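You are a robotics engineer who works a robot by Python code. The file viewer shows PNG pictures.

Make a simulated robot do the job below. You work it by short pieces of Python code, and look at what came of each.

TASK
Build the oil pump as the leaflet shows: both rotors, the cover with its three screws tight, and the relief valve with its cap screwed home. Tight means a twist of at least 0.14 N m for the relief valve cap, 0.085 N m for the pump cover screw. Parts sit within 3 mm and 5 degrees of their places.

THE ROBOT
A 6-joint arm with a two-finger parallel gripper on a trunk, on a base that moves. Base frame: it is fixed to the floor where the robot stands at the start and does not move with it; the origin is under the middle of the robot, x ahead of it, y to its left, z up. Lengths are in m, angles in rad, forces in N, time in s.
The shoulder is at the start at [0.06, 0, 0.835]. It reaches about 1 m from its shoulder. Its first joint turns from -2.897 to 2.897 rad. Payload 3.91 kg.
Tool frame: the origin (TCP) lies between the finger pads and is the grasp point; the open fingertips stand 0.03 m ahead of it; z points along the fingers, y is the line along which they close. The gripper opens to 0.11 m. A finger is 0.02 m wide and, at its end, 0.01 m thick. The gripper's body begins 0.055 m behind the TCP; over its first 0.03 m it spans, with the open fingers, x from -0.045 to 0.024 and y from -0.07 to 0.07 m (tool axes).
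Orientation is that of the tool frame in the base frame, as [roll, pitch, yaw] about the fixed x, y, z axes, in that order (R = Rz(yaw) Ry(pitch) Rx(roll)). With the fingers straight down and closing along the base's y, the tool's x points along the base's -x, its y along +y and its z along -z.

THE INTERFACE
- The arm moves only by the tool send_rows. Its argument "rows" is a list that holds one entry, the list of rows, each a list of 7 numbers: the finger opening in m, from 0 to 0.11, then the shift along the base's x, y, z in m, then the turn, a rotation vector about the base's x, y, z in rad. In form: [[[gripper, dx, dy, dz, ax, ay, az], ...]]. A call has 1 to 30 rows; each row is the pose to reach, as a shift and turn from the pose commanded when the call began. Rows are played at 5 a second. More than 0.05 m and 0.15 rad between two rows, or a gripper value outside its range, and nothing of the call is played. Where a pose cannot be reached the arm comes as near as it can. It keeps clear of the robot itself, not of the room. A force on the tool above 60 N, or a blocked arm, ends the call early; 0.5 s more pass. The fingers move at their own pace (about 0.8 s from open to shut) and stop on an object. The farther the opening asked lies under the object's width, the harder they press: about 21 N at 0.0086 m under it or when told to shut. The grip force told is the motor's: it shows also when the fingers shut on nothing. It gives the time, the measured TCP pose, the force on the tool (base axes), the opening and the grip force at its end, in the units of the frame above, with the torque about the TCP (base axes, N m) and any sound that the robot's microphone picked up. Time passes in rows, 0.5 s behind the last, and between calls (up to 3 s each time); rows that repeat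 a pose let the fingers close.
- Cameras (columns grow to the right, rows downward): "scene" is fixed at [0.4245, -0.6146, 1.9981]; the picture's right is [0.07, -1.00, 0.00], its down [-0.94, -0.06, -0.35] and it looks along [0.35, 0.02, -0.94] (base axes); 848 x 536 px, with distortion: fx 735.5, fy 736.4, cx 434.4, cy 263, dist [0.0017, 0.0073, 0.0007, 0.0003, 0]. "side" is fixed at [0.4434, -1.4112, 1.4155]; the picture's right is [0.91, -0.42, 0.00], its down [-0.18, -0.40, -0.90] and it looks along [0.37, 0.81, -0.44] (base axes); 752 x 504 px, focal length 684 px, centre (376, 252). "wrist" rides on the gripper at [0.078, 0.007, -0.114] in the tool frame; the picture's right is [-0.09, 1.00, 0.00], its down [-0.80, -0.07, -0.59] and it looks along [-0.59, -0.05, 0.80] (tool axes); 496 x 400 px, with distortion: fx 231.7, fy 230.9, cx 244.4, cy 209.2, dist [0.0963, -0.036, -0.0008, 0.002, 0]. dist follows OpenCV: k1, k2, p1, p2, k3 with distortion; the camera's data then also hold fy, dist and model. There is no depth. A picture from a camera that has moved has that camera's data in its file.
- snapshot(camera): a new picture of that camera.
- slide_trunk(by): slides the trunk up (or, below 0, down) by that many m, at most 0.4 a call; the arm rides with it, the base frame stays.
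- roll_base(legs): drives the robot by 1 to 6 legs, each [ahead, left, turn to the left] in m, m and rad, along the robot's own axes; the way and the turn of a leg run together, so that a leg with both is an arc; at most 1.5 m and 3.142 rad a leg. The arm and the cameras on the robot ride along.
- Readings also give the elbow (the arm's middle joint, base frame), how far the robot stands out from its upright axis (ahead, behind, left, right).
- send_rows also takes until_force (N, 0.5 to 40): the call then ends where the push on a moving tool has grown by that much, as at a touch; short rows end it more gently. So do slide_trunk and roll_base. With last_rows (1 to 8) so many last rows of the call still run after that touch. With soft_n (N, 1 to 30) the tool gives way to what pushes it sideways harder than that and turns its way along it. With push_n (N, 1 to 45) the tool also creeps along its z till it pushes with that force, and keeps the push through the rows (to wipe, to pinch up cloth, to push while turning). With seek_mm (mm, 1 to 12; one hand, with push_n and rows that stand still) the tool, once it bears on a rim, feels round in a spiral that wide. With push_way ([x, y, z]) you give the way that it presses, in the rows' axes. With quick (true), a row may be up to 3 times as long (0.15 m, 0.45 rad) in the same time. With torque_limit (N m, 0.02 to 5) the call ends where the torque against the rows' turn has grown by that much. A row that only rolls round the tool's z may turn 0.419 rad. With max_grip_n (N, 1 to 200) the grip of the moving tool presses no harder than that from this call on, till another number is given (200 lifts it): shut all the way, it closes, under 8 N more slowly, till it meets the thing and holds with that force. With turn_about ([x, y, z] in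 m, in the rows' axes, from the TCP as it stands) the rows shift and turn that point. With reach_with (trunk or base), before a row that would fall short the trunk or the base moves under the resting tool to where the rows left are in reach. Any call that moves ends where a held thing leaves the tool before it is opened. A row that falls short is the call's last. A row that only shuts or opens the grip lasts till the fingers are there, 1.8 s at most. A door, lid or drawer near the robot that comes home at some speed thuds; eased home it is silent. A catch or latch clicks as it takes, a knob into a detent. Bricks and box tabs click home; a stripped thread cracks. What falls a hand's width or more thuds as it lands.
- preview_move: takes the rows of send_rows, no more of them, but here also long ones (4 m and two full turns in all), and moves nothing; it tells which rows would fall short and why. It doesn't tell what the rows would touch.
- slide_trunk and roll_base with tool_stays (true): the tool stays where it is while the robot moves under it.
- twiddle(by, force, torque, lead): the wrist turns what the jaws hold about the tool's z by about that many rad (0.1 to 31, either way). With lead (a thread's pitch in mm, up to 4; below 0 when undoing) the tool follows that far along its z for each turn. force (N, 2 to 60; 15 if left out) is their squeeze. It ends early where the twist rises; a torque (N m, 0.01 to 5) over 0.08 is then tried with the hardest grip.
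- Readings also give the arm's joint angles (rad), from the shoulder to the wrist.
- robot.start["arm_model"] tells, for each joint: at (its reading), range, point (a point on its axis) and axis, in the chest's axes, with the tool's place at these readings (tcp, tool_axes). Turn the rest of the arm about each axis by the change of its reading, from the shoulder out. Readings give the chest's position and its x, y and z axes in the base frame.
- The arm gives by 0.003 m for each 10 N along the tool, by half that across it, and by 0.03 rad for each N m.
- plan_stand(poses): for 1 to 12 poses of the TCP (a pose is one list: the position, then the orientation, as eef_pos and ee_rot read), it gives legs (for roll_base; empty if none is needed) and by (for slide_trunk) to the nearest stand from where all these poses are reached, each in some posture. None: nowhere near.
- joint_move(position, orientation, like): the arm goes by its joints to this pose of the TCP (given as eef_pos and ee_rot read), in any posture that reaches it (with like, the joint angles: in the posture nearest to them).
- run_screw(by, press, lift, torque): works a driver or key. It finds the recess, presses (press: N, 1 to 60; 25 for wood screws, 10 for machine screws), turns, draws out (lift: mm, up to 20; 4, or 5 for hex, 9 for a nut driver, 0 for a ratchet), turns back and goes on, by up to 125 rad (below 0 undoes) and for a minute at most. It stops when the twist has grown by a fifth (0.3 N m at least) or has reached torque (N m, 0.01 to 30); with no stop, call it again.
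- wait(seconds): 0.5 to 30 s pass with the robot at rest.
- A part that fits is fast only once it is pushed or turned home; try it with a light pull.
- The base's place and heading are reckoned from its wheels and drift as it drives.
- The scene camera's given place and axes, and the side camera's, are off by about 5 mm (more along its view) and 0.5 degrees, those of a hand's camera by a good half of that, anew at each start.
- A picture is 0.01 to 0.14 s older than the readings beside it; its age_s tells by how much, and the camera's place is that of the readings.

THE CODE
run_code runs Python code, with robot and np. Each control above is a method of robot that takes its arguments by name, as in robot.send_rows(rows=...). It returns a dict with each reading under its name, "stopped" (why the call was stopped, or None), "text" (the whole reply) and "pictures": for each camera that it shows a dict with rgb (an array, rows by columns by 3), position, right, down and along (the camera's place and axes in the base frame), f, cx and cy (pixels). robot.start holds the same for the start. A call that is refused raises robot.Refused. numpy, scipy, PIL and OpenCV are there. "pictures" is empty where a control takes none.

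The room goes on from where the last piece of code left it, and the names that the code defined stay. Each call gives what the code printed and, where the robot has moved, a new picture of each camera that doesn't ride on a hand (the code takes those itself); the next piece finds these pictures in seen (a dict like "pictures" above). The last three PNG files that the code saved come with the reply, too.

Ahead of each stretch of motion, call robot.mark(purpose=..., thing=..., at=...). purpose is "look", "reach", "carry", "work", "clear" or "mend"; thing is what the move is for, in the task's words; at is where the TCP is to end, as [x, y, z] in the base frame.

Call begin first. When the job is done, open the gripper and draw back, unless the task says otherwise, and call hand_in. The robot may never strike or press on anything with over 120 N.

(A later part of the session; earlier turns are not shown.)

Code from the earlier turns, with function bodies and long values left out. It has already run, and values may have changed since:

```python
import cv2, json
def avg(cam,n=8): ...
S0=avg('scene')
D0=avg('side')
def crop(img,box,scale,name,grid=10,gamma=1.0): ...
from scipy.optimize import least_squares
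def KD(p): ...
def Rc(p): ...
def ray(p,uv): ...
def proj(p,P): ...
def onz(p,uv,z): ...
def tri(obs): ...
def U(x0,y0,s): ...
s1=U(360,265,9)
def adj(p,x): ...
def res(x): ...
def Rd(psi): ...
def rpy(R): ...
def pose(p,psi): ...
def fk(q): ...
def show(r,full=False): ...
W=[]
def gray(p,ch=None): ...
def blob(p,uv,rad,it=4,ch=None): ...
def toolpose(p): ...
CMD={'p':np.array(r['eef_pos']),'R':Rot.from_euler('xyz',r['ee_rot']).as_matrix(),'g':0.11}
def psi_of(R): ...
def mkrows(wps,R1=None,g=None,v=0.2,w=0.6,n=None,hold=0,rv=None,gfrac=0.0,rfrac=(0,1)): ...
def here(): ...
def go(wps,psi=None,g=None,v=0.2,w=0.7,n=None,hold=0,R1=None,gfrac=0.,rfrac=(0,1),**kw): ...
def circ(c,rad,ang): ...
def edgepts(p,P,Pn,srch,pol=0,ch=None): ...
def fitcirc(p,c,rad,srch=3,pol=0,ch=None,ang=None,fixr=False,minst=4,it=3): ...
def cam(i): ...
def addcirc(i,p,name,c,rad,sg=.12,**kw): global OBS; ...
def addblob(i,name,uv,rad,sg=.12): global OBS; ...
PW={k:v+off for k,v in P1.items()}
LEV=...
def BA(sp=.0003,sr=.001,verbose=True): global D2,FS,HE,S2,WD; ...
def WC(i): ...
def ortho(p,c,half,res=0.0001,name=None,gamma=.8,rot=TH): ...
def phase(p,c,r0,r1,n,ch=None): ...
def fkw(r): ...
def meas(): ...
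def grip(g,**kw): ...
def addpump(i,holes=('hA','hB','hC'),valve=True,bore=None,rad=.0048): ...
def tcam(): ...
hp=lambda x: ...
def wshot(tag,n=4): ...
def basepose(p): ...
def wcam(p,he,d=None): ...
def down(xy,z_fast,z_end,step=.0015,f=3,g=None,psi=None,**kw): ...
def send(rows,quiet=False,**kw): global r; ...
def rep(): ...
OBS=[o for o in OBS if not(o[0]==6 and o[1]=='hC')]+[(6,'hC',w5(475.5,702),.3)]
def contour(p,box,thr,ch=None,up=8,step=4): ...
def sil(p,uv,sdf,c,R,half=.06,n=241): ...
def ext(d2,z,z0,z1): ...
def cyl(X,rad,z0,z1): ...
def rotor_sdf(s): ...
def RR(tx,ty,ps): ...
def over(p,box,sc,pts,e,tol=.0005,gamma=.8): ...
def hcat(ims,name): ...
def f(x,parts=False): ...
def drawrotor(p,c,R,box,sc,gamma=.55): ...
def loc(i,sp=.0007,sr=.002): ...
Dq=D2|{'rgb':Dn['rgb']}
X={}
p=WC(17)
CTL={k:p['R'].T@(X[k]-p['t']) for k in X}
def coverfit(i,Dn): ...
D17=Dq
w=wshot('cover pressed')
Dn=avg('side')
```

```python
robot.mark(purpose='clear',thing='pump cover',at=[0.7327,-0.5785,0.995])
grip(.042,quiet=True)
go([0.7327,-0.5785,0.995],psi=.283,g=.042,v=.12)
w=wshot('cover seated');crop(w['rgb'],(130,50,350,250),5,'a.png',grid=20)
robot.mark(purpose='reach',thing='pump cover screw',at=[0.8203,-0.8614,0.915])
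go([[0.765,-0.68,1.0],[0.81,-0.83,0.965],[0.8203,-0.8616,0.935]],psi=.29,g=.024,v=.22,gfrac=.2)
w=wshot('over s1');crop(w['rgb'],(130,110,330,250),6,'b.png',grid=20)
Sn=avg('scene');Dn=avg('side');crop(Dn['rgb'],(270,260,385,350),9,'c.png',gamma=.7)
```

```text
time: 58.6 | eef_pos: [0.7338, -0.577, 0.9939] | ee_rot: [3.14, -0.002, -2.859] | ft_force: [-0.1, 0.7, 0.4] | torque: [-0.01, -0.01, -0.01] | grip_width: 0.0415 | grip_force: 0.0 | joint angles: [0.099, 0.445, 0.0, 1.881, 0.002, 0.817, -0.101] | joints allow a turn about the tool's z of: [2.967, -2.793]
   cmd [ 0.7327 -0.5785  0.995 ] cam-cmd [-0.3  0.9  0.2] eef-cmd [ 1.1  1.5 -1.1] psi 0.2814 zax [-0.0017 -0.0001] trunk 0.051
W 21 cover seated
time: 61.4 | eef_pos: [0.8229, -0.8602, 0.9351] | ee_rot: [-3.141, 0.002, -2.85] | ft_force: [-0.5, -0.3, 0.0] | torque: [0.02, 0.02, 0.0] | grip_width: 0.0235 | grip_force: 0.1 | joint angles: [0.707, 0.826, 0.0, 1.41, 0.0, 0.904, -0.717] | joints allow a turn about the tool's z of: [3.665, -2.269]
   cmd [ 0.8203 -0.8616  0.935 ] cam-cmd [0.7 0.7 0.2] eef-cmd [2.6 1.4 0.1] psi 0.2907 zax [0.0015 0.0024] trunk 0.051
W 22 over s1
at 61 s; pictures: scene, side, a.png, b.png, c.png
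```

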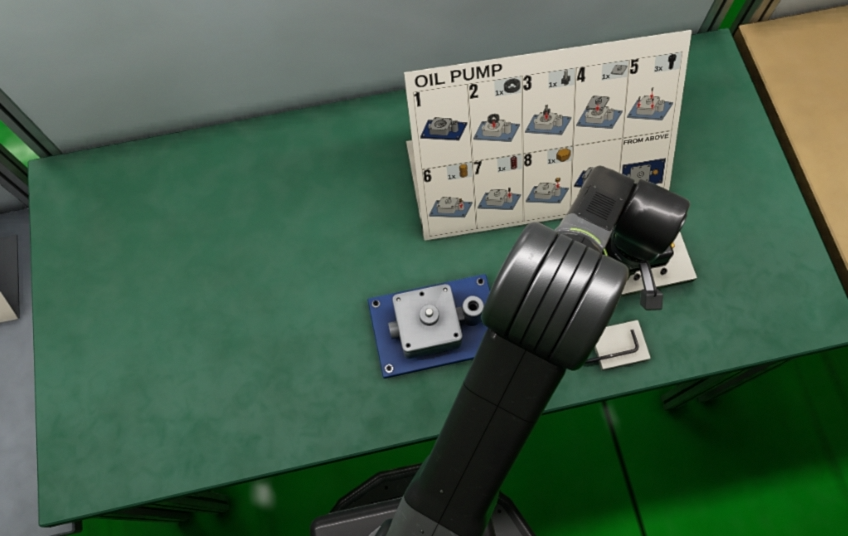

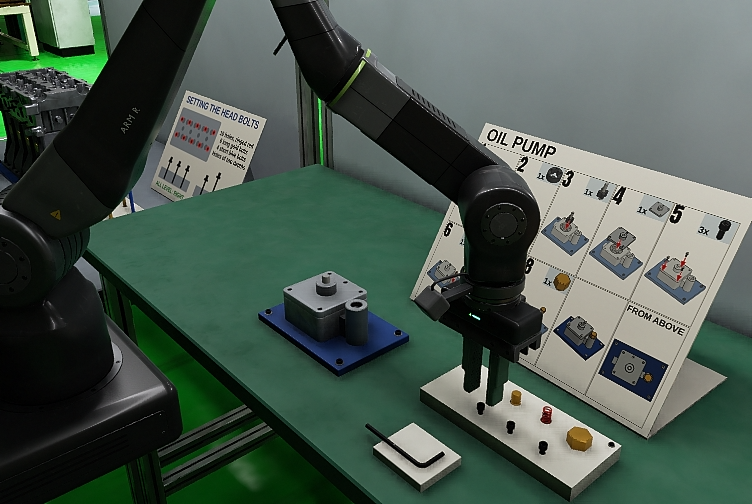

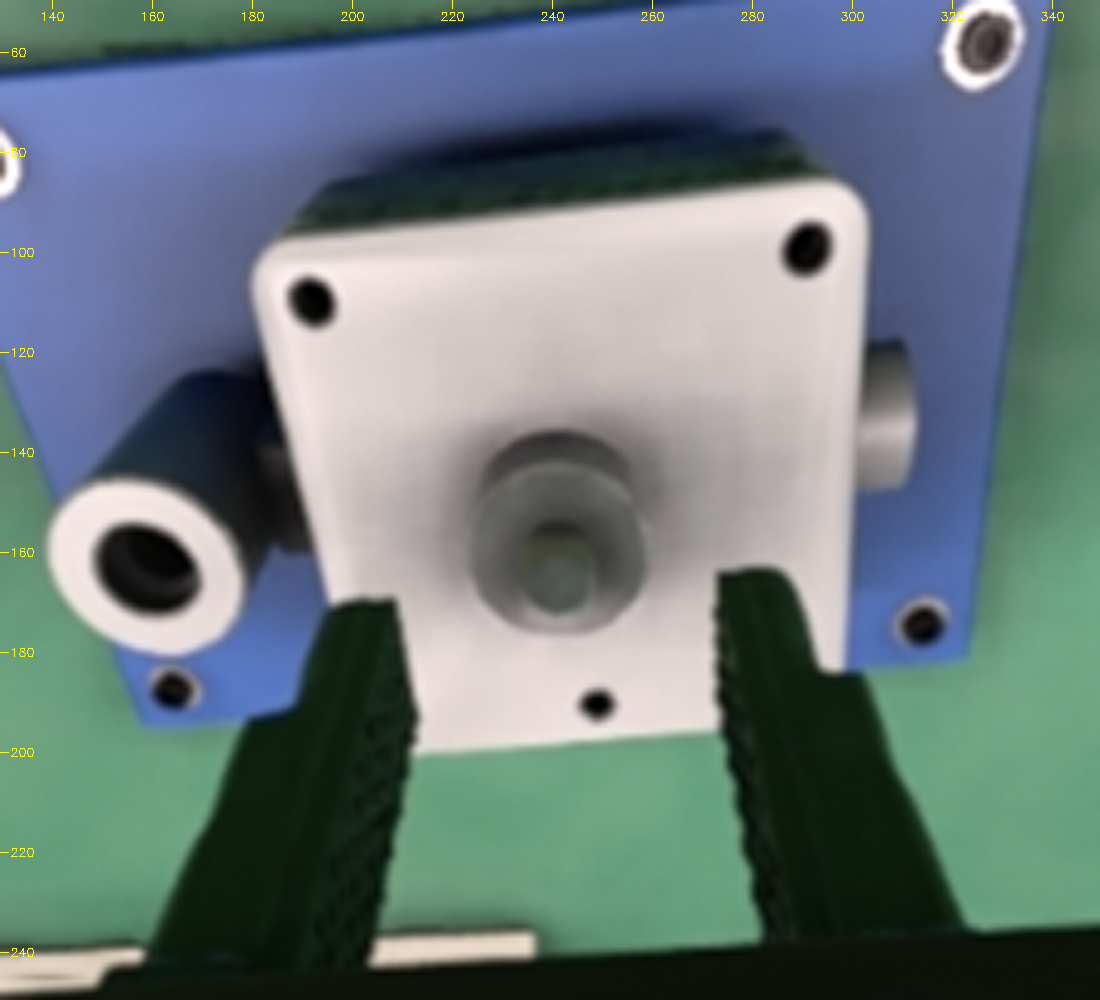

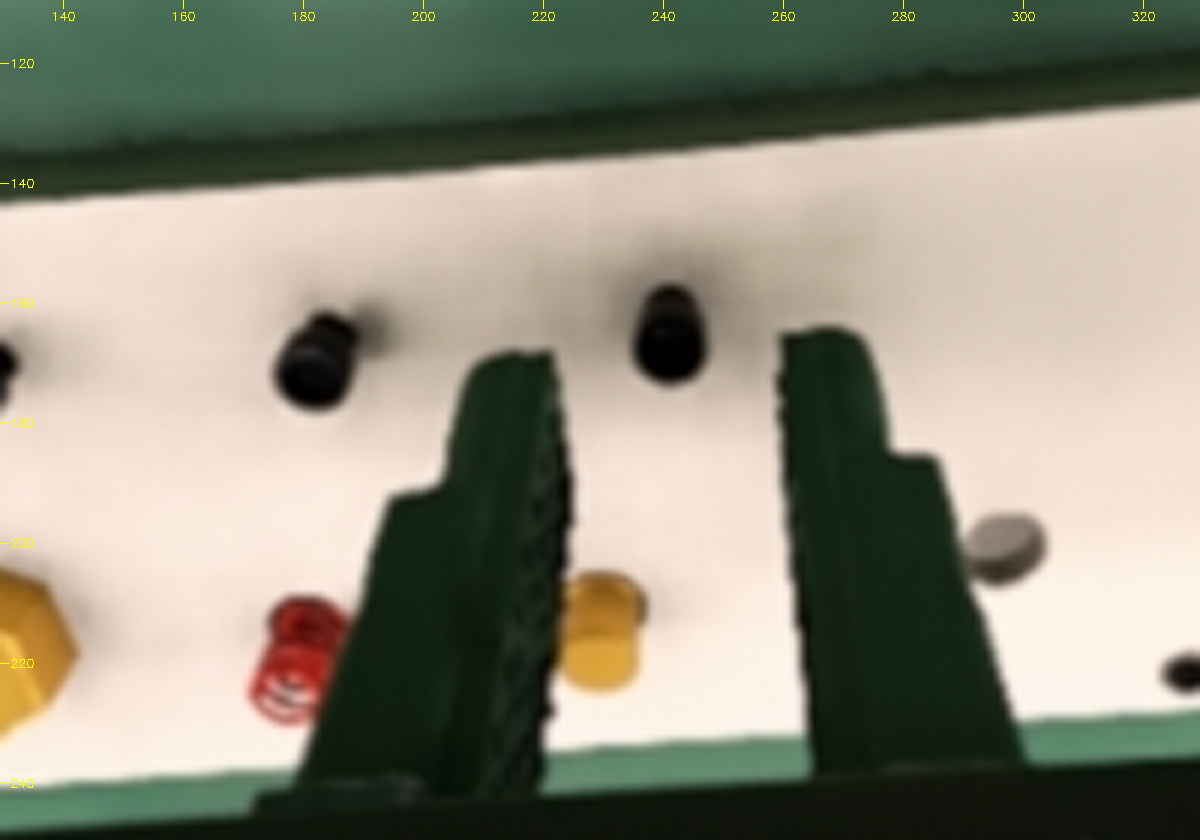

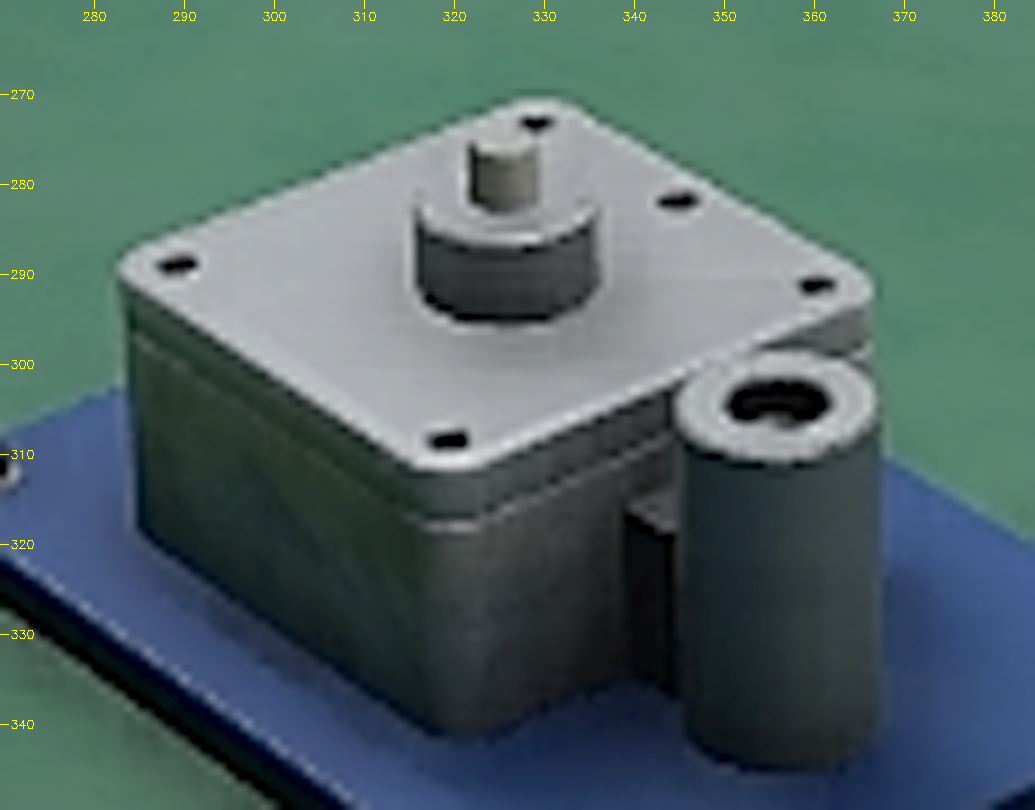

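```python
def shift(a,b,box):
    x0,y0,x1,y1=box;A=gray(a)[y0:y1,x0:x1].astype(np.float32);B=gray(b)[y0:y1,x0:x1].astype(np.float32)
    return cv2.findTransformECC(A,B,np.eye(2,3,dtype=np.float32),cv2.MOTION_TRANSLATION)[1][:,2]
print('side shift',shift(D0,Dn,(250,325,415,385)),'scene shift',shift(S0,Sn,(360,358,440,385)))
shD=shift(D0,Dn,(250,325,415,385))
p=WC(21);addcirc(21,p,'valve',PW['valve'],.0083,pol=1,sg=.15)
for k in 'ABC':
    PW['o'+k]=PW['h'+k]+[0,0,.009]
    addcirc(21,p,'o'+k,PW['o'+k],.0033,pol=1,srch=2.5,sg=.15)
    OBS.append(('D','o'+k,blob(Dn,proj(D2,PW['o'+k]),3.3)-shD,.15));OBS.append(('S','o'+k,blob(Sn,proj(S2,PW['o'+k]),3.8),.15))
LEV.append(['oA','oB','oC'])
w6=U(130,110,6)
addblob(22,'tbolt2',w6(1188,672),7,.2)
for k,v in {'s1':(671,348),'s2':(313,375),'plunger':(599,663)}.items(): OBS.append((22,k,w6(*v),.5))
BA(.0005,.002)
def screw_sdf(s):
    rh,hh,rs,L=s
    return lambda X:np.minimum(cyl(X,rh-.0004,-hh+.0004,-.0004)-.0004,cyl(X,rs,-L,-.001))
def fitsil(V,thr,model,x0,free,fs=(.0008,.0003),prior=None,name=None,sc=10,half=.03,ch=None,mask=None):
    E=[contour(p,b,thr,ch) for p,b in V];x0=np.array(x0,float);free=np.array(free)
    if mask: E=[e[mask(j,e)] for j,e in enumerate(E)]
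    def f(y,parts=False):
        x=x0.copy();x[free]=y
        e=[sil(p,uv,model(x[6:]),x[:3],RR(*x[3:6]),half=half,n=81) for (p,b),uv in zip(V,E)]
        return e if parts else np.concatenate(e+([prior(x)] if prior else []))
    y=x0[free];xs=np.r_[[1e-3]*3,[.05]*3,[1e-3]*(len(x0)-6)][free]
    for s_ in fs: y=least_squares(f,y,loss='cauchy',f_scale=s_,x_scale=xs).x
    if name: hcat([over(p,b,sc,uv,e,.0004,.6) for (p,b),uv,e in zip(V,E,f(y,True))],name)
    x0[free]=y;return x0
def bx(p,c,h):
    u=proj(p,c);return (int(u[0]-h),int(u[1]-h),int(u[0]+h+1),int(u[1]+h+1))
SC={}
for k,nm in(('s1','a.png'),('s2','b.png')):
    c=PW[k]-[0,0,.006];V=[(q,bx(q,c,h)) for q,h in((WC(22),13),(WC(8),12),(D2,10),(S2,7))]
    SC[k]=fitsil(V,30,screw_sdf,np.r_[PW[k],0,0,0,.0046,.006,.003,.0125],[0,1,2,3,4,6,7,8,9],name=nm,sc=14);print(k,SC[k])
```

```text
side shift [ 0.0056 -0.0238] scene shift [0.0058 0.0598]
21 valve [ 0.7525 -0.6443  0.9283] r 8.27 e 0.09 90
21 oA [ 0.6859 -0.5503  0.9198] r 3.48 e 0.06 90
21 oB [ 0.7073 -0.6213  0.9197] r 3.36 e 0.07 90
21 oC [ 0.7683 -0.5643  0.9197] r 3.04 e 0.00 90
cost 50.43138733717973 248 HE [ 0.2775  1.8709  0.9719 -0.0331  2.9729 -1.2735] sd [0.3456 0.3066 0.6157 1.4948 1.8256 1.15  ] fing [-0.6062 -0.3902]
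 view 0 [ 0.31  0.33 -0.08  0.24  0.01  0.26]
 view 1 [ 0.19  0.27 -0.28  0.01  0.11  0.08]
 view 2 [-0.16 -0.19 -0.11 -0.19  0.16  0.01]
 view 3 [-0.02 -0.25 -0.1  -0.09  0.01  0.  ]
 view 5 [ 0.33 -0.19  0.39  0.55 -0.21 -1.47]
 view 6 [-0.1  -0.89 -0.07  0.39  0.14 -0.33]
 view 7 [ 0.18 -0.24  0.5  -0.59 -0.41  0.17]
 view 8 [-0.12  0.09 -0.07  0.19  1.84  0.59]
 view 9 [-0.01 -0.06  0.04 -0.18 -0.04 -0.1 ]
 view 10 [-0.    0.01 -0.01  0.03  0.01  0.  ]
 view 11 [ 0.27 -0.07 -0.26  0.08 -0.25 -1.23]
 view 12 [-0.37  0.12  0.21 -0.66  0.38  1.05]
 view 13 [-0.25  0.48 -0.01  0.73  0.21  0.03]
 view 14 [ 0.2   0.24  0.55  0.45 -0.5   0.15]
 view 17 [ 0.21 -0.55 -0.29 -1.02 -0.44  0.92]
 view 18 [-0.14  0.67 -0.25  0.82  0.22  0.03]
 view 19 [-0.38 -0.12 -0.21  0.17  0.21 -0.42]
 view 20 [-0.23 -0.08 -0.12  0.09  0.13 -0.26]
 view 21 [-0.03  0.28  0.49  0.27 -0.42 -0.18]
 view 22 [ 0.14  0.02 -0.   -0.3   0.05  0.3 ]
  bore [ 0.7317 -0.5751  0.9108] [0.26 0.22 0.61] []
  c1 [ 0.9503 -0.1033  0.8689] [0.57 0.67 0.92] []
  c2 [ 1.0166 -0.1355  0.8692] [0.61 0.65 0.94] []
  c3 [ 0.9848 -0.202   0.8691] [0.52 0.51 0.88] []
  c4 [ 0.9184 -0.1701  0.8689] [0.46 0.53 0.86] []
  cap [ 0.8927 -0.9525  0.8911] [0.63 0.55 0.84] []
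  cboss [ 0.9709 -0.1539  0.8843] [0.55 0.65 1.17] []
  dL [ 0.7562 -0.5292  0.9178] [0.47 0.54 0.87] []
  dR [ 0.7774 -0.5998  0.9172] [0.49 0.51 0.86] []
  hA [ 0.6857 -0.5504  0.9109] [0.24 0.25 0.64] []
  hB [ 0.707  -0.6212  0.9108] [0.25 0.21 0.63] []
  hC [ 0.7681 -0.5642  0.9108] [0.29 0.24 0.64] []
  oA [ 0.6859 -0.55    0.9205] [0.28 0.29 0.66] []
  oB [ 0.7072 -0.6209  0.9204] [0.28 0.24 0.65] []
  oC [ 0.7683 -0.564   0.9204] [0.32 0.27 0.65] []
  pilot [ 0.733  -0.5785  0.8881] [0.52 0.34 1.73] []
  plunger [ 0.8704 -0.8621  0.8922] [0.59 0.43 0.85] [(8, [0.0, 0.7])]
  ring [ 0.8448 -0.3183  0.8797] [0.45 0.46 0.94] []
  s1 [ 0.8202 -0.8615  0.8909] [0.49 0.41 0.84] [(8, [-0.5, 0.2])]
  s2 [ 0.8332 -0.9046  0.8909] [0.52 0.45 0.81] []
  s3 [ 0.8464 -0.9477  0.8904] [0.57 0.54 0.83] []
  shaft [ 0.8488 -0.8063  0.9415] [0.52 0.38 0.83] []
  spring [ 0.8836 -0.9052  0.8951] [0.66 0.57 0.91] []
  valve [ 0.7527 -0.6442  0.9283] [0.28 0.21 0.63] []
s1 [ 0.8206 -0.8618  0.8911  0.0023  0.0107  0.      0.0046  0.0064  0.003   0.0133]
s2 [ 0.8336 -0.9048  0.8911 -0.006   0.0146  0.      0.0045  0.0062  0.0032  0.0129]
at 61 s; pictures: a.png, b.png
```

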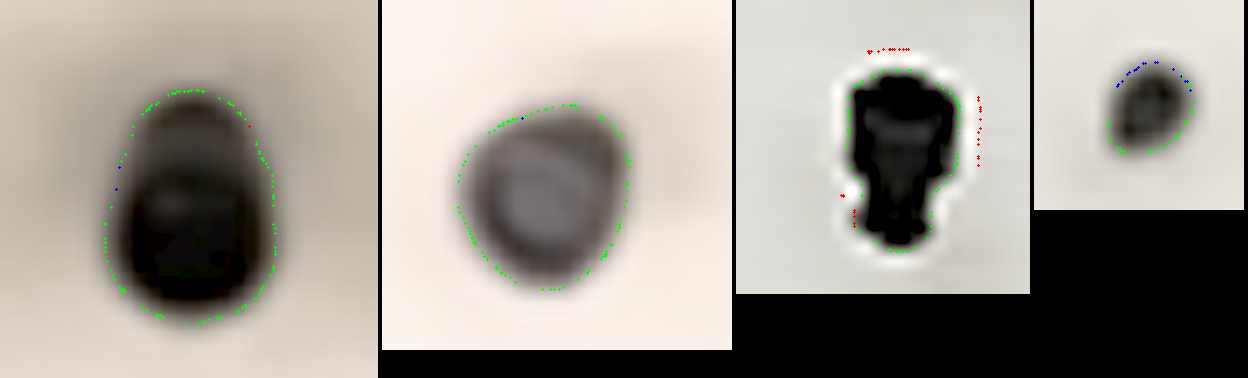

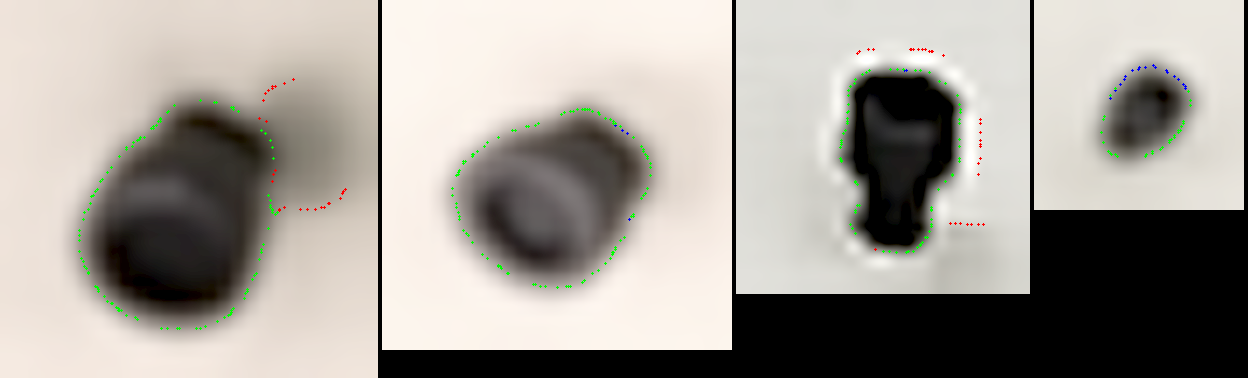

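```python
p=WC(22);err=p['t']-W[22]['cmd'];print(err)
go(np.r_[SC['s1'][:2]-err[:2]*.8,0.9155],psi=.29,g=.02,v=.06)
w=wshot('s1 pre')
def screw_in_tool(i,z0=.0245,L=.013,name=None):
    q=tcam()|{'rgb':W[i]['rgb']}
    c,rad,e,n=fitcirc(q,[0,0,z0],.0045,pol=1,srch=3,ang=np.pi+np.linspace(-1.4,1.4,40),fixr=True)
    return c,e,n
print(screw_in_tool(-1))
grip(0.0)
w=wshot('s1 grip');print(screw_in_tool(-1))
hcat([crop(W[i]['rgb'],(210,150,272,205),10,None,gamma=.6) for i in(-2,-1)],'a.png')
```

```text
[0.0013 0.0008 0.0001]
time: 62.3 | eef_pos: [0.8214, -0.8624, 0.9165] | ee_rot: [3.14, 0.0, -2.85] | ft_force: [-0.9, 0.3, 0.7] | torque: [-0.02, 0.0, -0.02] | grip_width: 0.0197 | grip_force: 0.0 | joint angles: [0.709, 0.857, 0.0, 1.417, 0.002, 0.866, -0.719] | joints allow a turn about the tool's z of: [3.665, -2.269]
   cmd [ 0.8196 -0.8624  0.9155] cam-cmd [0.6 0.8 0.7] eef-cmd [ 1.8 -0.   1. ] psi 0.2930 zax [-0.0004  0.0011] trunk 0.051
W 23 s1 pre
(array([0.0004, 0.0001, 0.0245]), np.float64(0.05199400674634662), 40)
time: 63.1 | eef_pos: [0.8215, -0.8621, 0.9165] | ee_rot: [3.14, 0.0, -2.85] | ft_force: [0.2, 0.1, -0.3] | mean force: [-0.01, -0.19, 0.09] | torque: [-0.01, 0.01, -0.03] | grip_width: 0.0085 | grip_force: 20.9 | joint angles: [0.709, 0.857, 0.0, 1.415, 0.002, 0.867, -0.719] | joints allow a turn about the tool's z of: [3.665, -2.269]
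   cmd [ 0.8196 -0.8624  0.9155] cam-cmd [0.7 1.1 0.7] eef-cmd [1.9 0.3 1. ] psi 0.2930 zax [-0.0016  0.0018] trunk 0.051
W 24 s1 grip
(array([ 0.0006, -0.0001,  0.0245]), np.float64(0.07878209973205325), 40)
at 63 s; pictures: scene, side, a.png
```

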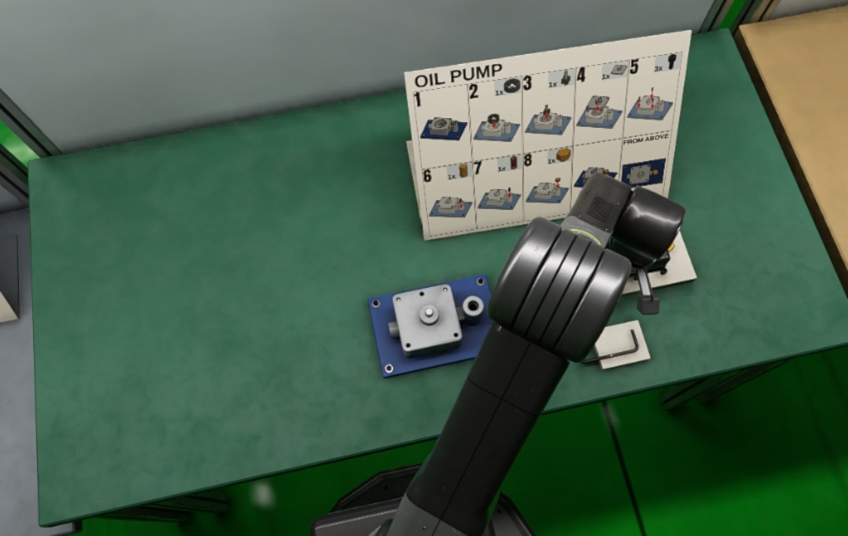

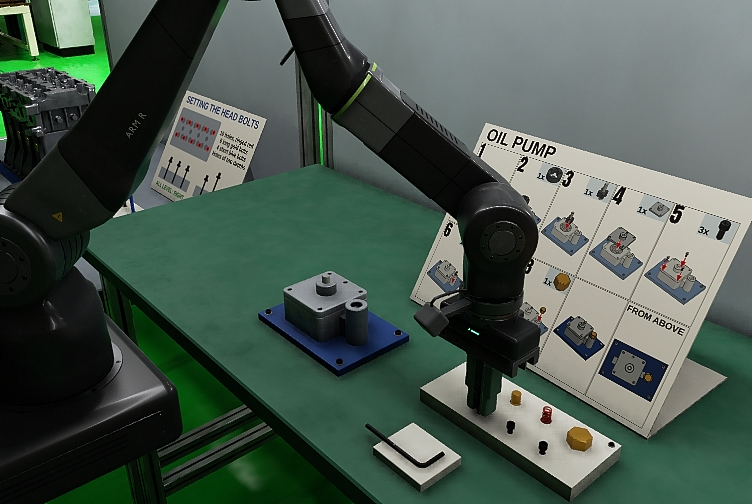

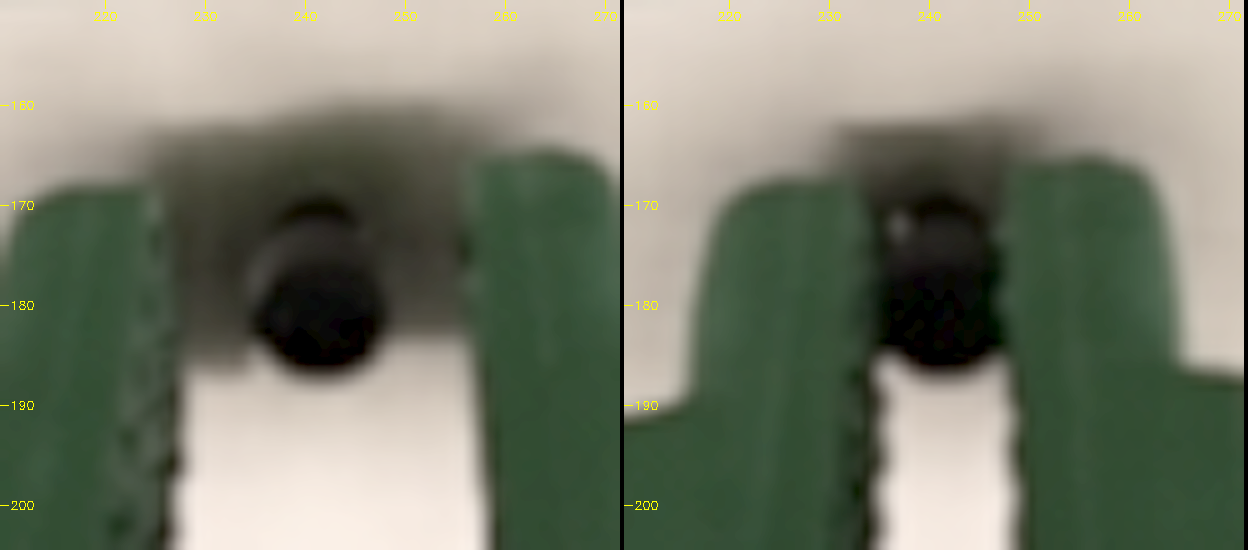

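```python
robot.mark(purpose='carry',thing='pump cover screw',at=[0.7683,-0.564,0.96])
p0=CMD['p'].copy()
go([p0+[0,0,.03],[0.812,-0.82,0.985],[0.785,-0.66,1.0],[0.771,-0.58,0.997],[0.7683,-0.564,0.981]],psi=.6,v=.2,rfrac=(.12,.92))
w=wshot('s1 over C');crop(w['rgb'],(130,50,350,250),5,'a.png',grid=20)
Dn=avg('side');crop(Dn['rgb'],(315,240,375,300),15,'b.png',gamma=.7)
```

```text
time: 66.5 | eef_pos: [0.7713, -0.5651, 0.9795] | ee_rot: [-3.14, -0.004, -2.541] | ft_force: [0.5, -0.2, 0.2] | torque: [0.01, -0.02, -0.02] | grip_width: 0.0085 | grip_force: 21.4 | joint angles: [0.084, 0.538, 0.0, 1.789, -0.005, 0.815, -0.4] | joints allow a turn about the tool's z of: [3.316, -2.618]
   cmd [ 0.7683 -0.564   0.981 ] cam-cmd [ 1.2 -1.9 -0.4] eef-cmd [ 3.  -1.1 -1.5] psi 0.5998 zax [-0.0023 -0.0037] trunk 0.051
W 25 s1 over C
at 67 s; pictures: scene, side, a.png, b.png
```

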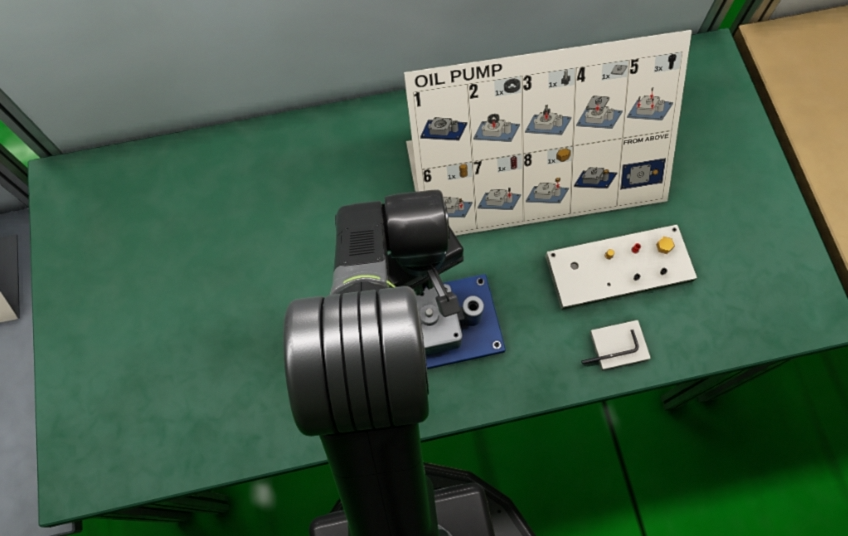

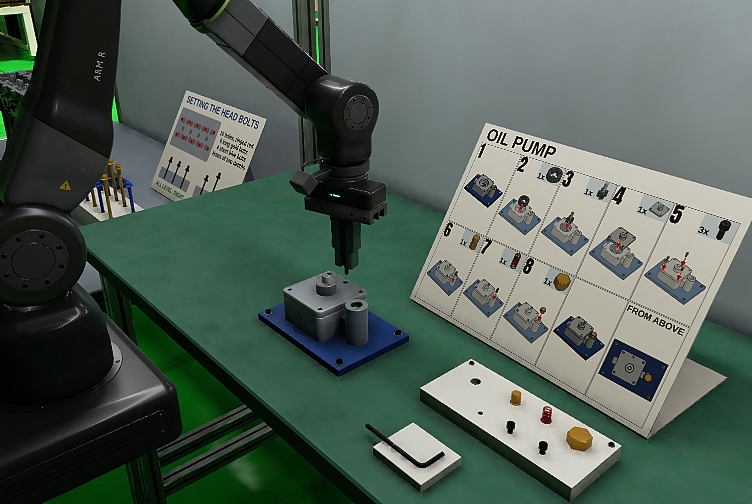

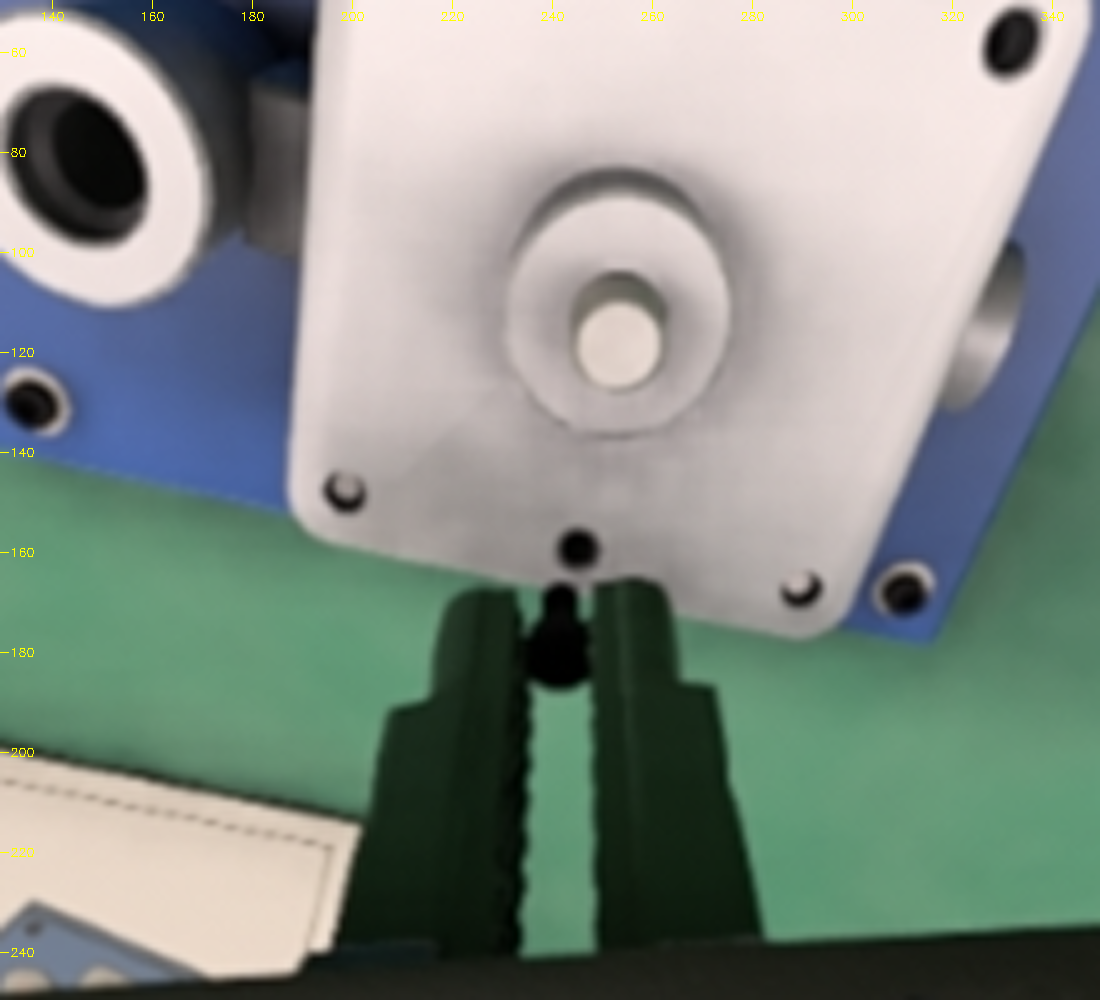

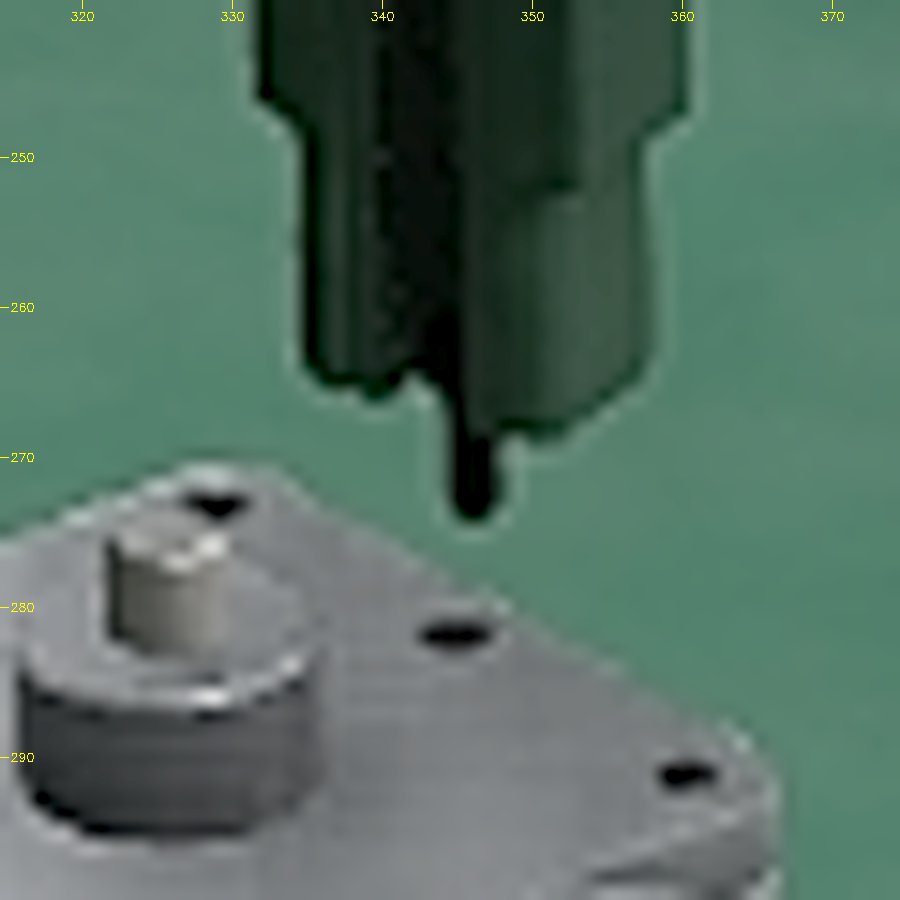

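```python
def locpump(i,names=('oA','oB','oC','valve'),srch=3):
    global OBS
    i=i if i>=0 else len(W)+i;p=WC(i)
    for k in names:
        u=proj(p,PW[k])
        if not(12<u[0]<484 and 12<u[1]<232): continue
        r0=.0083 if k=='valve' else .0033
        try: c,rad,e,n=fitcirc(p,PW[k],r0,pol=1,srch=srch)
        except Exception as ex: print(k,'fail');continue
        ok=e<.16 and n>70 and abs(rad-r0)<.0005
        print('  ',k,np.round((c-PW[k])[:2]*1e3,2),'r %.2f e %.2f'%(rad*1e3,e),n,ok)
        if ok: OBS=[o for o in OBS if not(o[0]==i and o[1]==k)]+[(i,k,proj(p,c),.2)]
    return loc(i)
p=locpump(25);Dq=D2|{'rgb':Dn['rgb']}
top=p['t']+p['R']@[.0002,0,.0252];print(top)
V=[(p,(233,163,250,191)),(Dq,(340,264,351,277))]
x=fitsil(V,20,screw_sdf,np.r_[top,0,0,0,.0045,.0063,.0025,.021],[0,1,3,4,8,9],name='a.png',sc=20,prior=lambda x:x[3:5]*.003);print(x)
tip=x[:3]-RR(*x[3:6])[:,2]*x[9];print('tip',tip,(tip-PW['oC'])*1e3,'in tool',p['R'].T@(tip-p['t']))
```

```text
oA [-0.57  0.24] r 3.30 e 0.06 90 True
   oB [-0.54  0.4 ] r 3.37 e 0.10 90 True
   oC [-0.64  0.5 ] r 3.22 e 0.08 90 True
   valve [-0.57  0.52] r 8.50 e 0.08 90 True
loc 25 cost 1.1 d [ 0.6 -0.4  0.2 -0.2  0.1 -1.1] t [ 0.7703 -0.5655  0.9805] t-cmd [ 2.  -1.5 -0.5] zax [-0.0017 -0.0028] psi 0.5991
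[ 0.7701 -0.5657  0.9554]
[ 0.7705 -0.5658  0.9554  0.0142  0.0096  0.      0.0045  0.0063  0.0027  0.0195]
tip [ 0.7702 -0.566   0.9359] [ 1.8442 -2.0266 15.4727] in tool [ 0.0003 -0.0003  0.0447]
at 67 s; pictures: a.png
```

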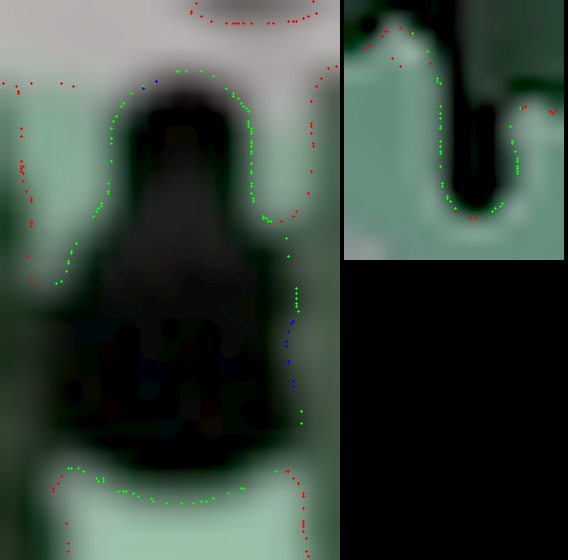

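```python
TIP=p['R'].T@(tip-p['t'])
go(CMD['p']+[-.0018,.0019,-.0105],psi=.6,v=.04)
w=wshot('s1 near C');p=locpump(-1);print((p['t']+p['R']@TIP-PW['oC'])*1e3)
Dn=avg('side');hcat([crop(w['rgb'],(210,140,272,205),10,None,gamma=.6),crop(Dn['rgb'],(315,240,375,300),10,None,gamma=.7)],'a.png')
```

```text
time: 67.3 | eef_pos: [0.7675, -0.561, 0.9699] | ee_rot: [-3.14, -0.004, -2.541] | ft_force: [0.4, 0.1, 0.3] | torque: [0.0, 0.02, -0.01] | grip_width: 0.0085 | grip_force: 21.0 | joint angles: [0.075, 0.553, 0.0, 1.806, -0.005, 0.782, -0.389] | joints allow a turn about the tool's z of: [3.316, -2.618]
   cmd [ 0.7665 -0.5621  0.9705] cam-cmd [ 0.6 -0.2 -0.7] eef-cmd [ 1.   1.1 -0.6] psi 0.6010 zax [-0.0011 -0.0053] trunk 0.051
W 26 s1 near C
   oA [0.21 0.4 ] r 3.45 e 0.06 90 True
   oB [0.32 0.65] r 3.49 e 0.05 90 True
   oC [0.14 0.51] r 3.45 e 0.10 71 True
   valve [0.26 0.62] r 8.58 e 0.07 90 True
loc 26 cost 1.4 d [-0.2 -0.6  0.2 -0.1  0.4 -0.9] t [ 0.7668 -0.5624  0.9703] t-cmd [ 0.3 -0.3 -0.2] zax [-0.0016 -0.0032] psi 0.5996
[-1.6734  1.068   5.2151]
at 67 s; pictures: scene, side, a.png
```

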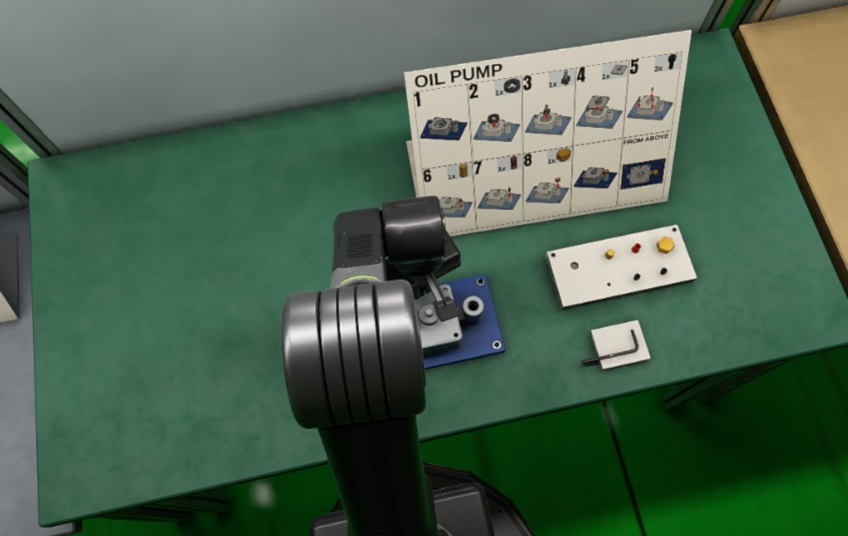

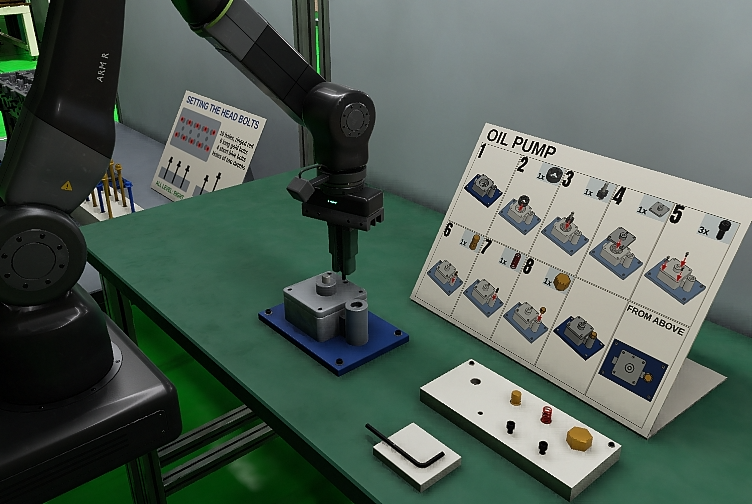

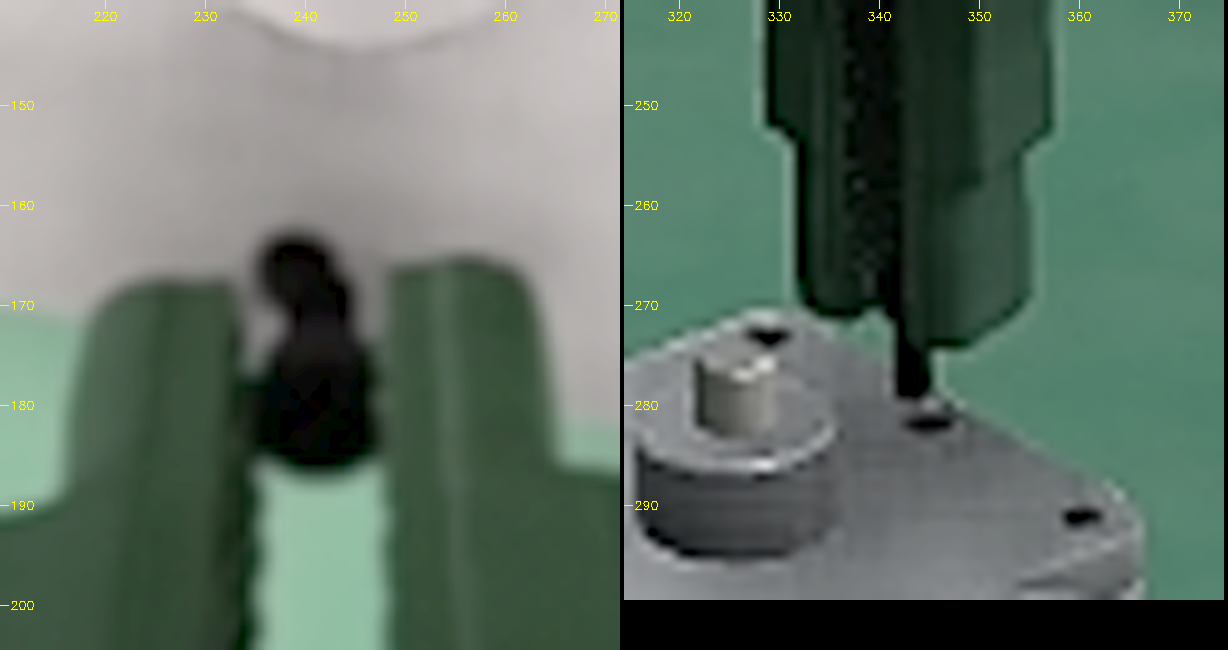

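```python
go([0.7680,-0.5636,0.9675],psi=.6,v=.01)
w=wshot('s1 near C2');p=locpump(-1,('oA','oB','valve'));e=(p['t']+p['R']@TIP-PW['oC'])*1e3;print(e)
if np.hypot(*e[:2])<.6:
    down(CMD['p'][:2],0.966,0.951,.001,f=3)
    w=wshot('s1 in C');p=locpump(-1,('oA','oB','valve'));e=(p['t']+p['R']@TIP-PW['oC'])*1e3;print(e)
Dn=avg('side');hcat([crop(w['rgb'],(210,140,272,205),10,None,gamma=.6),crop(Dn['rgb'],(315,240,375,300),10,None,gamma=.7)],'a.png')
```

```text
time: 67.9 | eef_pos: [0.7687, -0.5638, 0.9677] | ee_rot: [-3.14, -0.004, -2.541] | ft_force: [0.7, -0.5, -0.1] | torque: [0.0, 0.0, 0.02] | grip_width: 0.0085 | grip_force: 21.3 | joint angles: [0.079, 0.562, 0.0, 1.805, -0.005, 0.777, -0.394] | joints allow a turn about the tool's z of: [3.316, -2.618]
   cmd [ 0.768  -0.5636  0.9675] cam-cmd [-1.3  0.2  0.9] eef-cmd [ 0.7 -0.2  0.2] psi 0.6007 zax [-0.0019 -0.0031] trunk 0.051
W 27 s1 near C2
   oA [-0.55  0.35] r 3.42 e 0.06 90 True
   oB [-0.5   0.14] r 3.56 e 0.06 90 True
   valve [-0.26  0.1 ] r 8.64 e 0.07 90 True
loc 27 cost 0.8 d [ 0.5 -0.2 -0.4  0.2 -0.4 -0.4] t [ 0.7683 -0.5638  0.9674] t-cmd [ 0.3 -0.2 -0.1] zax [-0.0011 -0.0021] psi 0.6001
[-0.1935 -0.3367  2.3529]
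time: 70.9 | eef_pos: [0.7695, -0.5631, 0.9556] | ee_rot: [-3.14, -0.004, -2.541] | ft_force: [-1.2, -0.1, 0.2] | torque: [-0.01, 0.02, 0.0] | grip_width: 0.0085 | grip_force: 21.6 | joint angles: [0.08, 0.586, 0.0, 1.812, -0.005, 0.745, -0.394] | joints allow a turn about the tool's z of: [3.316, -2.618] | stopped in row 13: the force on the tool changed by as much as was asked; the commanded pose now lies on the row's line, as far along as the tool got
   cmd [ 0.768  -0.5636  0.9561] cam-cmd [ 0.2 -0.4  0.5] eef-cmd [ 1.5  0.5 -0.5] psi 0.6004 zax [-0.0027 -0.0041] trunk 0.051
W 28 s1 in C
   oA [0.26 0.28] r 3.38 e 0.05 90 True
   oB [0.45 0.4 ] r 3.50 e 0.11 90 True
   valve [0.63 0.07] r 8.74 e 0.09 87 True
loc 28 cost 3.9 d [-0.3 -0.3 -0.4  0.4  0.8 -0.8] t [ 0.7683 -0.5639  0.9557] t-cmd [ 0.3 -0.3 -0.4] zax [-0.0026 -0.0023] psi 0.5995
[-0.2671 -0.4264 -9.3577]
at 71 s; pictures: scene, side, a.png
```

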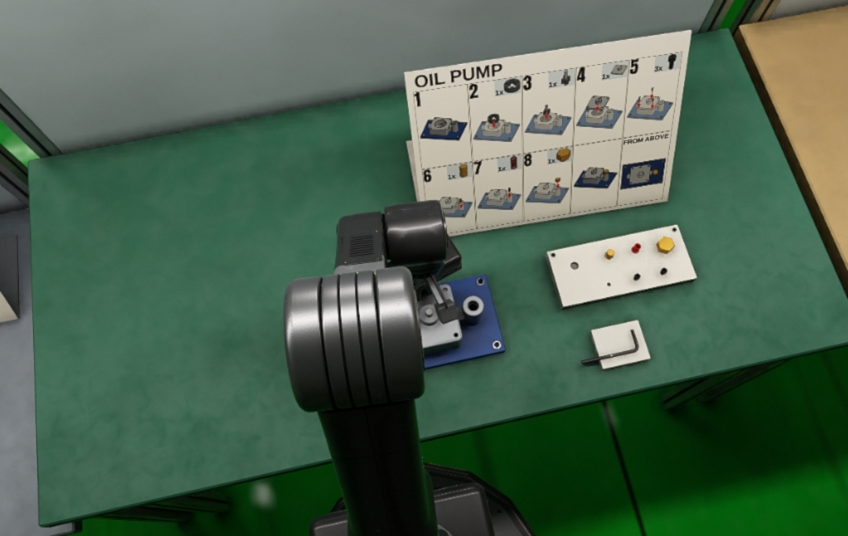

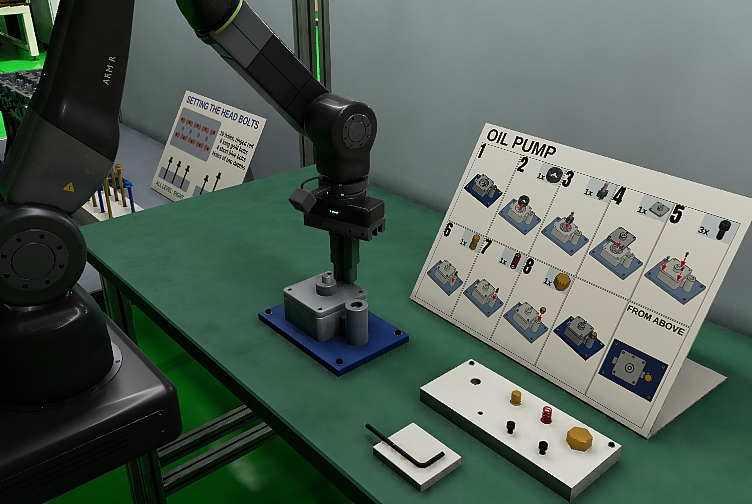

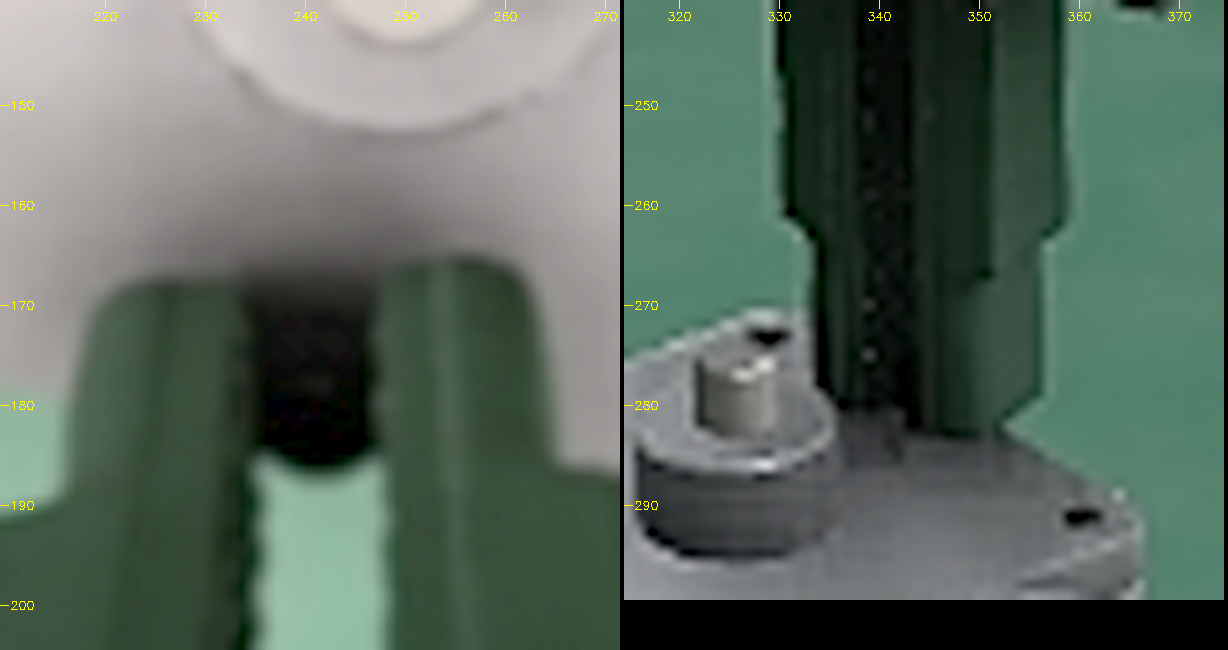

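```python
robot.mark(purpose='work',thing='pump cover screw',at=[0.768,-0.5636,0.952])
r=robot.twiddle(by=12.6,lead=0.8,torque=0.12,force=15);print(r['text']);print({k:v for k,v in r.items() if k not in('text','pictures')}.keys())
xy=CMD['p'][:2].copy();CMD['p'],CMD['R']=meas();print(CMD['p'],psi_of(CMD['R']));CMD['p'][:2]=xy;CMD['R']=Rd(psi_of(CMD['R']));CMD['g']=r['grip_width']
w=wshot('s1 tw1');p=locpump(-1,('oA','oB','valve'))
Dn=avg('side');hcat([crop(w['rgb'],(210,140,272,205),10,None,gamma=.6),crop(Dn['rgb'],(315,240,375,300),10,None,gamma=.7)],'a.png')
```

```text
time: 102.4
eef_pos: [0.7681, -0.5645, 0.9537]
ee_rot: [3.138, 0.002, -2.587]
ft_force: [-0.5, 0.6, -0.1]
mean force: [-0.06, -0.27, -0.48]
torque: [-0.01, 0.0, 0.02]
grip_width: 0.0158
grip_force: 0.0
joint angles: [0.084, 0.588, 0.0, 1.815, 0.005, 0.738, -0.361]
elbow: [0.552, -0.5431, 1.4593]
trunk travel left (down, up): [-0.489, 0.051]
robot x, y, heading: [0.2991, -0.597, 0.279]
stands out: [0.512, 0.28, 0.28, 0.28]
chest position: [0.3028, -0.5972, 1.0748]
chest axes: [[0.9606, 0.2779, -0.001], [-0.2779, 0.9606, 0.0002], [0.001, 0.0001, 1.0]]
fingers rolled: 12.601
strokes: 6
dict_keys(['stopped', 'time', 'eef_pos', 'ee_rot', 'ft_force', 'mean force', 'torque', 'grip_width', 'grip_force', 'joint angles', 'elbow', 'trunk travel left (down, up)', 'robot x, y, heading', 'stands out', 'chest position', 'chest axes', 'fingers rolled', 'strokes'])
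[ 0.7675 -0.5646  0.9543] 0.554348843154693
W 29 s1 tw1
   oA [0.01 0.13] r 3.49 e 0.11 90 True
   oB [ 0.1  -0.01] r 3.45 e 0.14 90 True
   valve [ 0.28 -0.35] r 8.78 e 0.06 90 True
loc 29 cost 1.9 d [-0.1  0.1 -0.6  0.3  0.4  0.6] t [ 0.7676 -0.5643  0.9538] t-cmd [-0.4 -0.7 -0.6] zax [-0.0012  0.0028] psi 0.5549
at 102 s; pictures: scene, side, a.png
```

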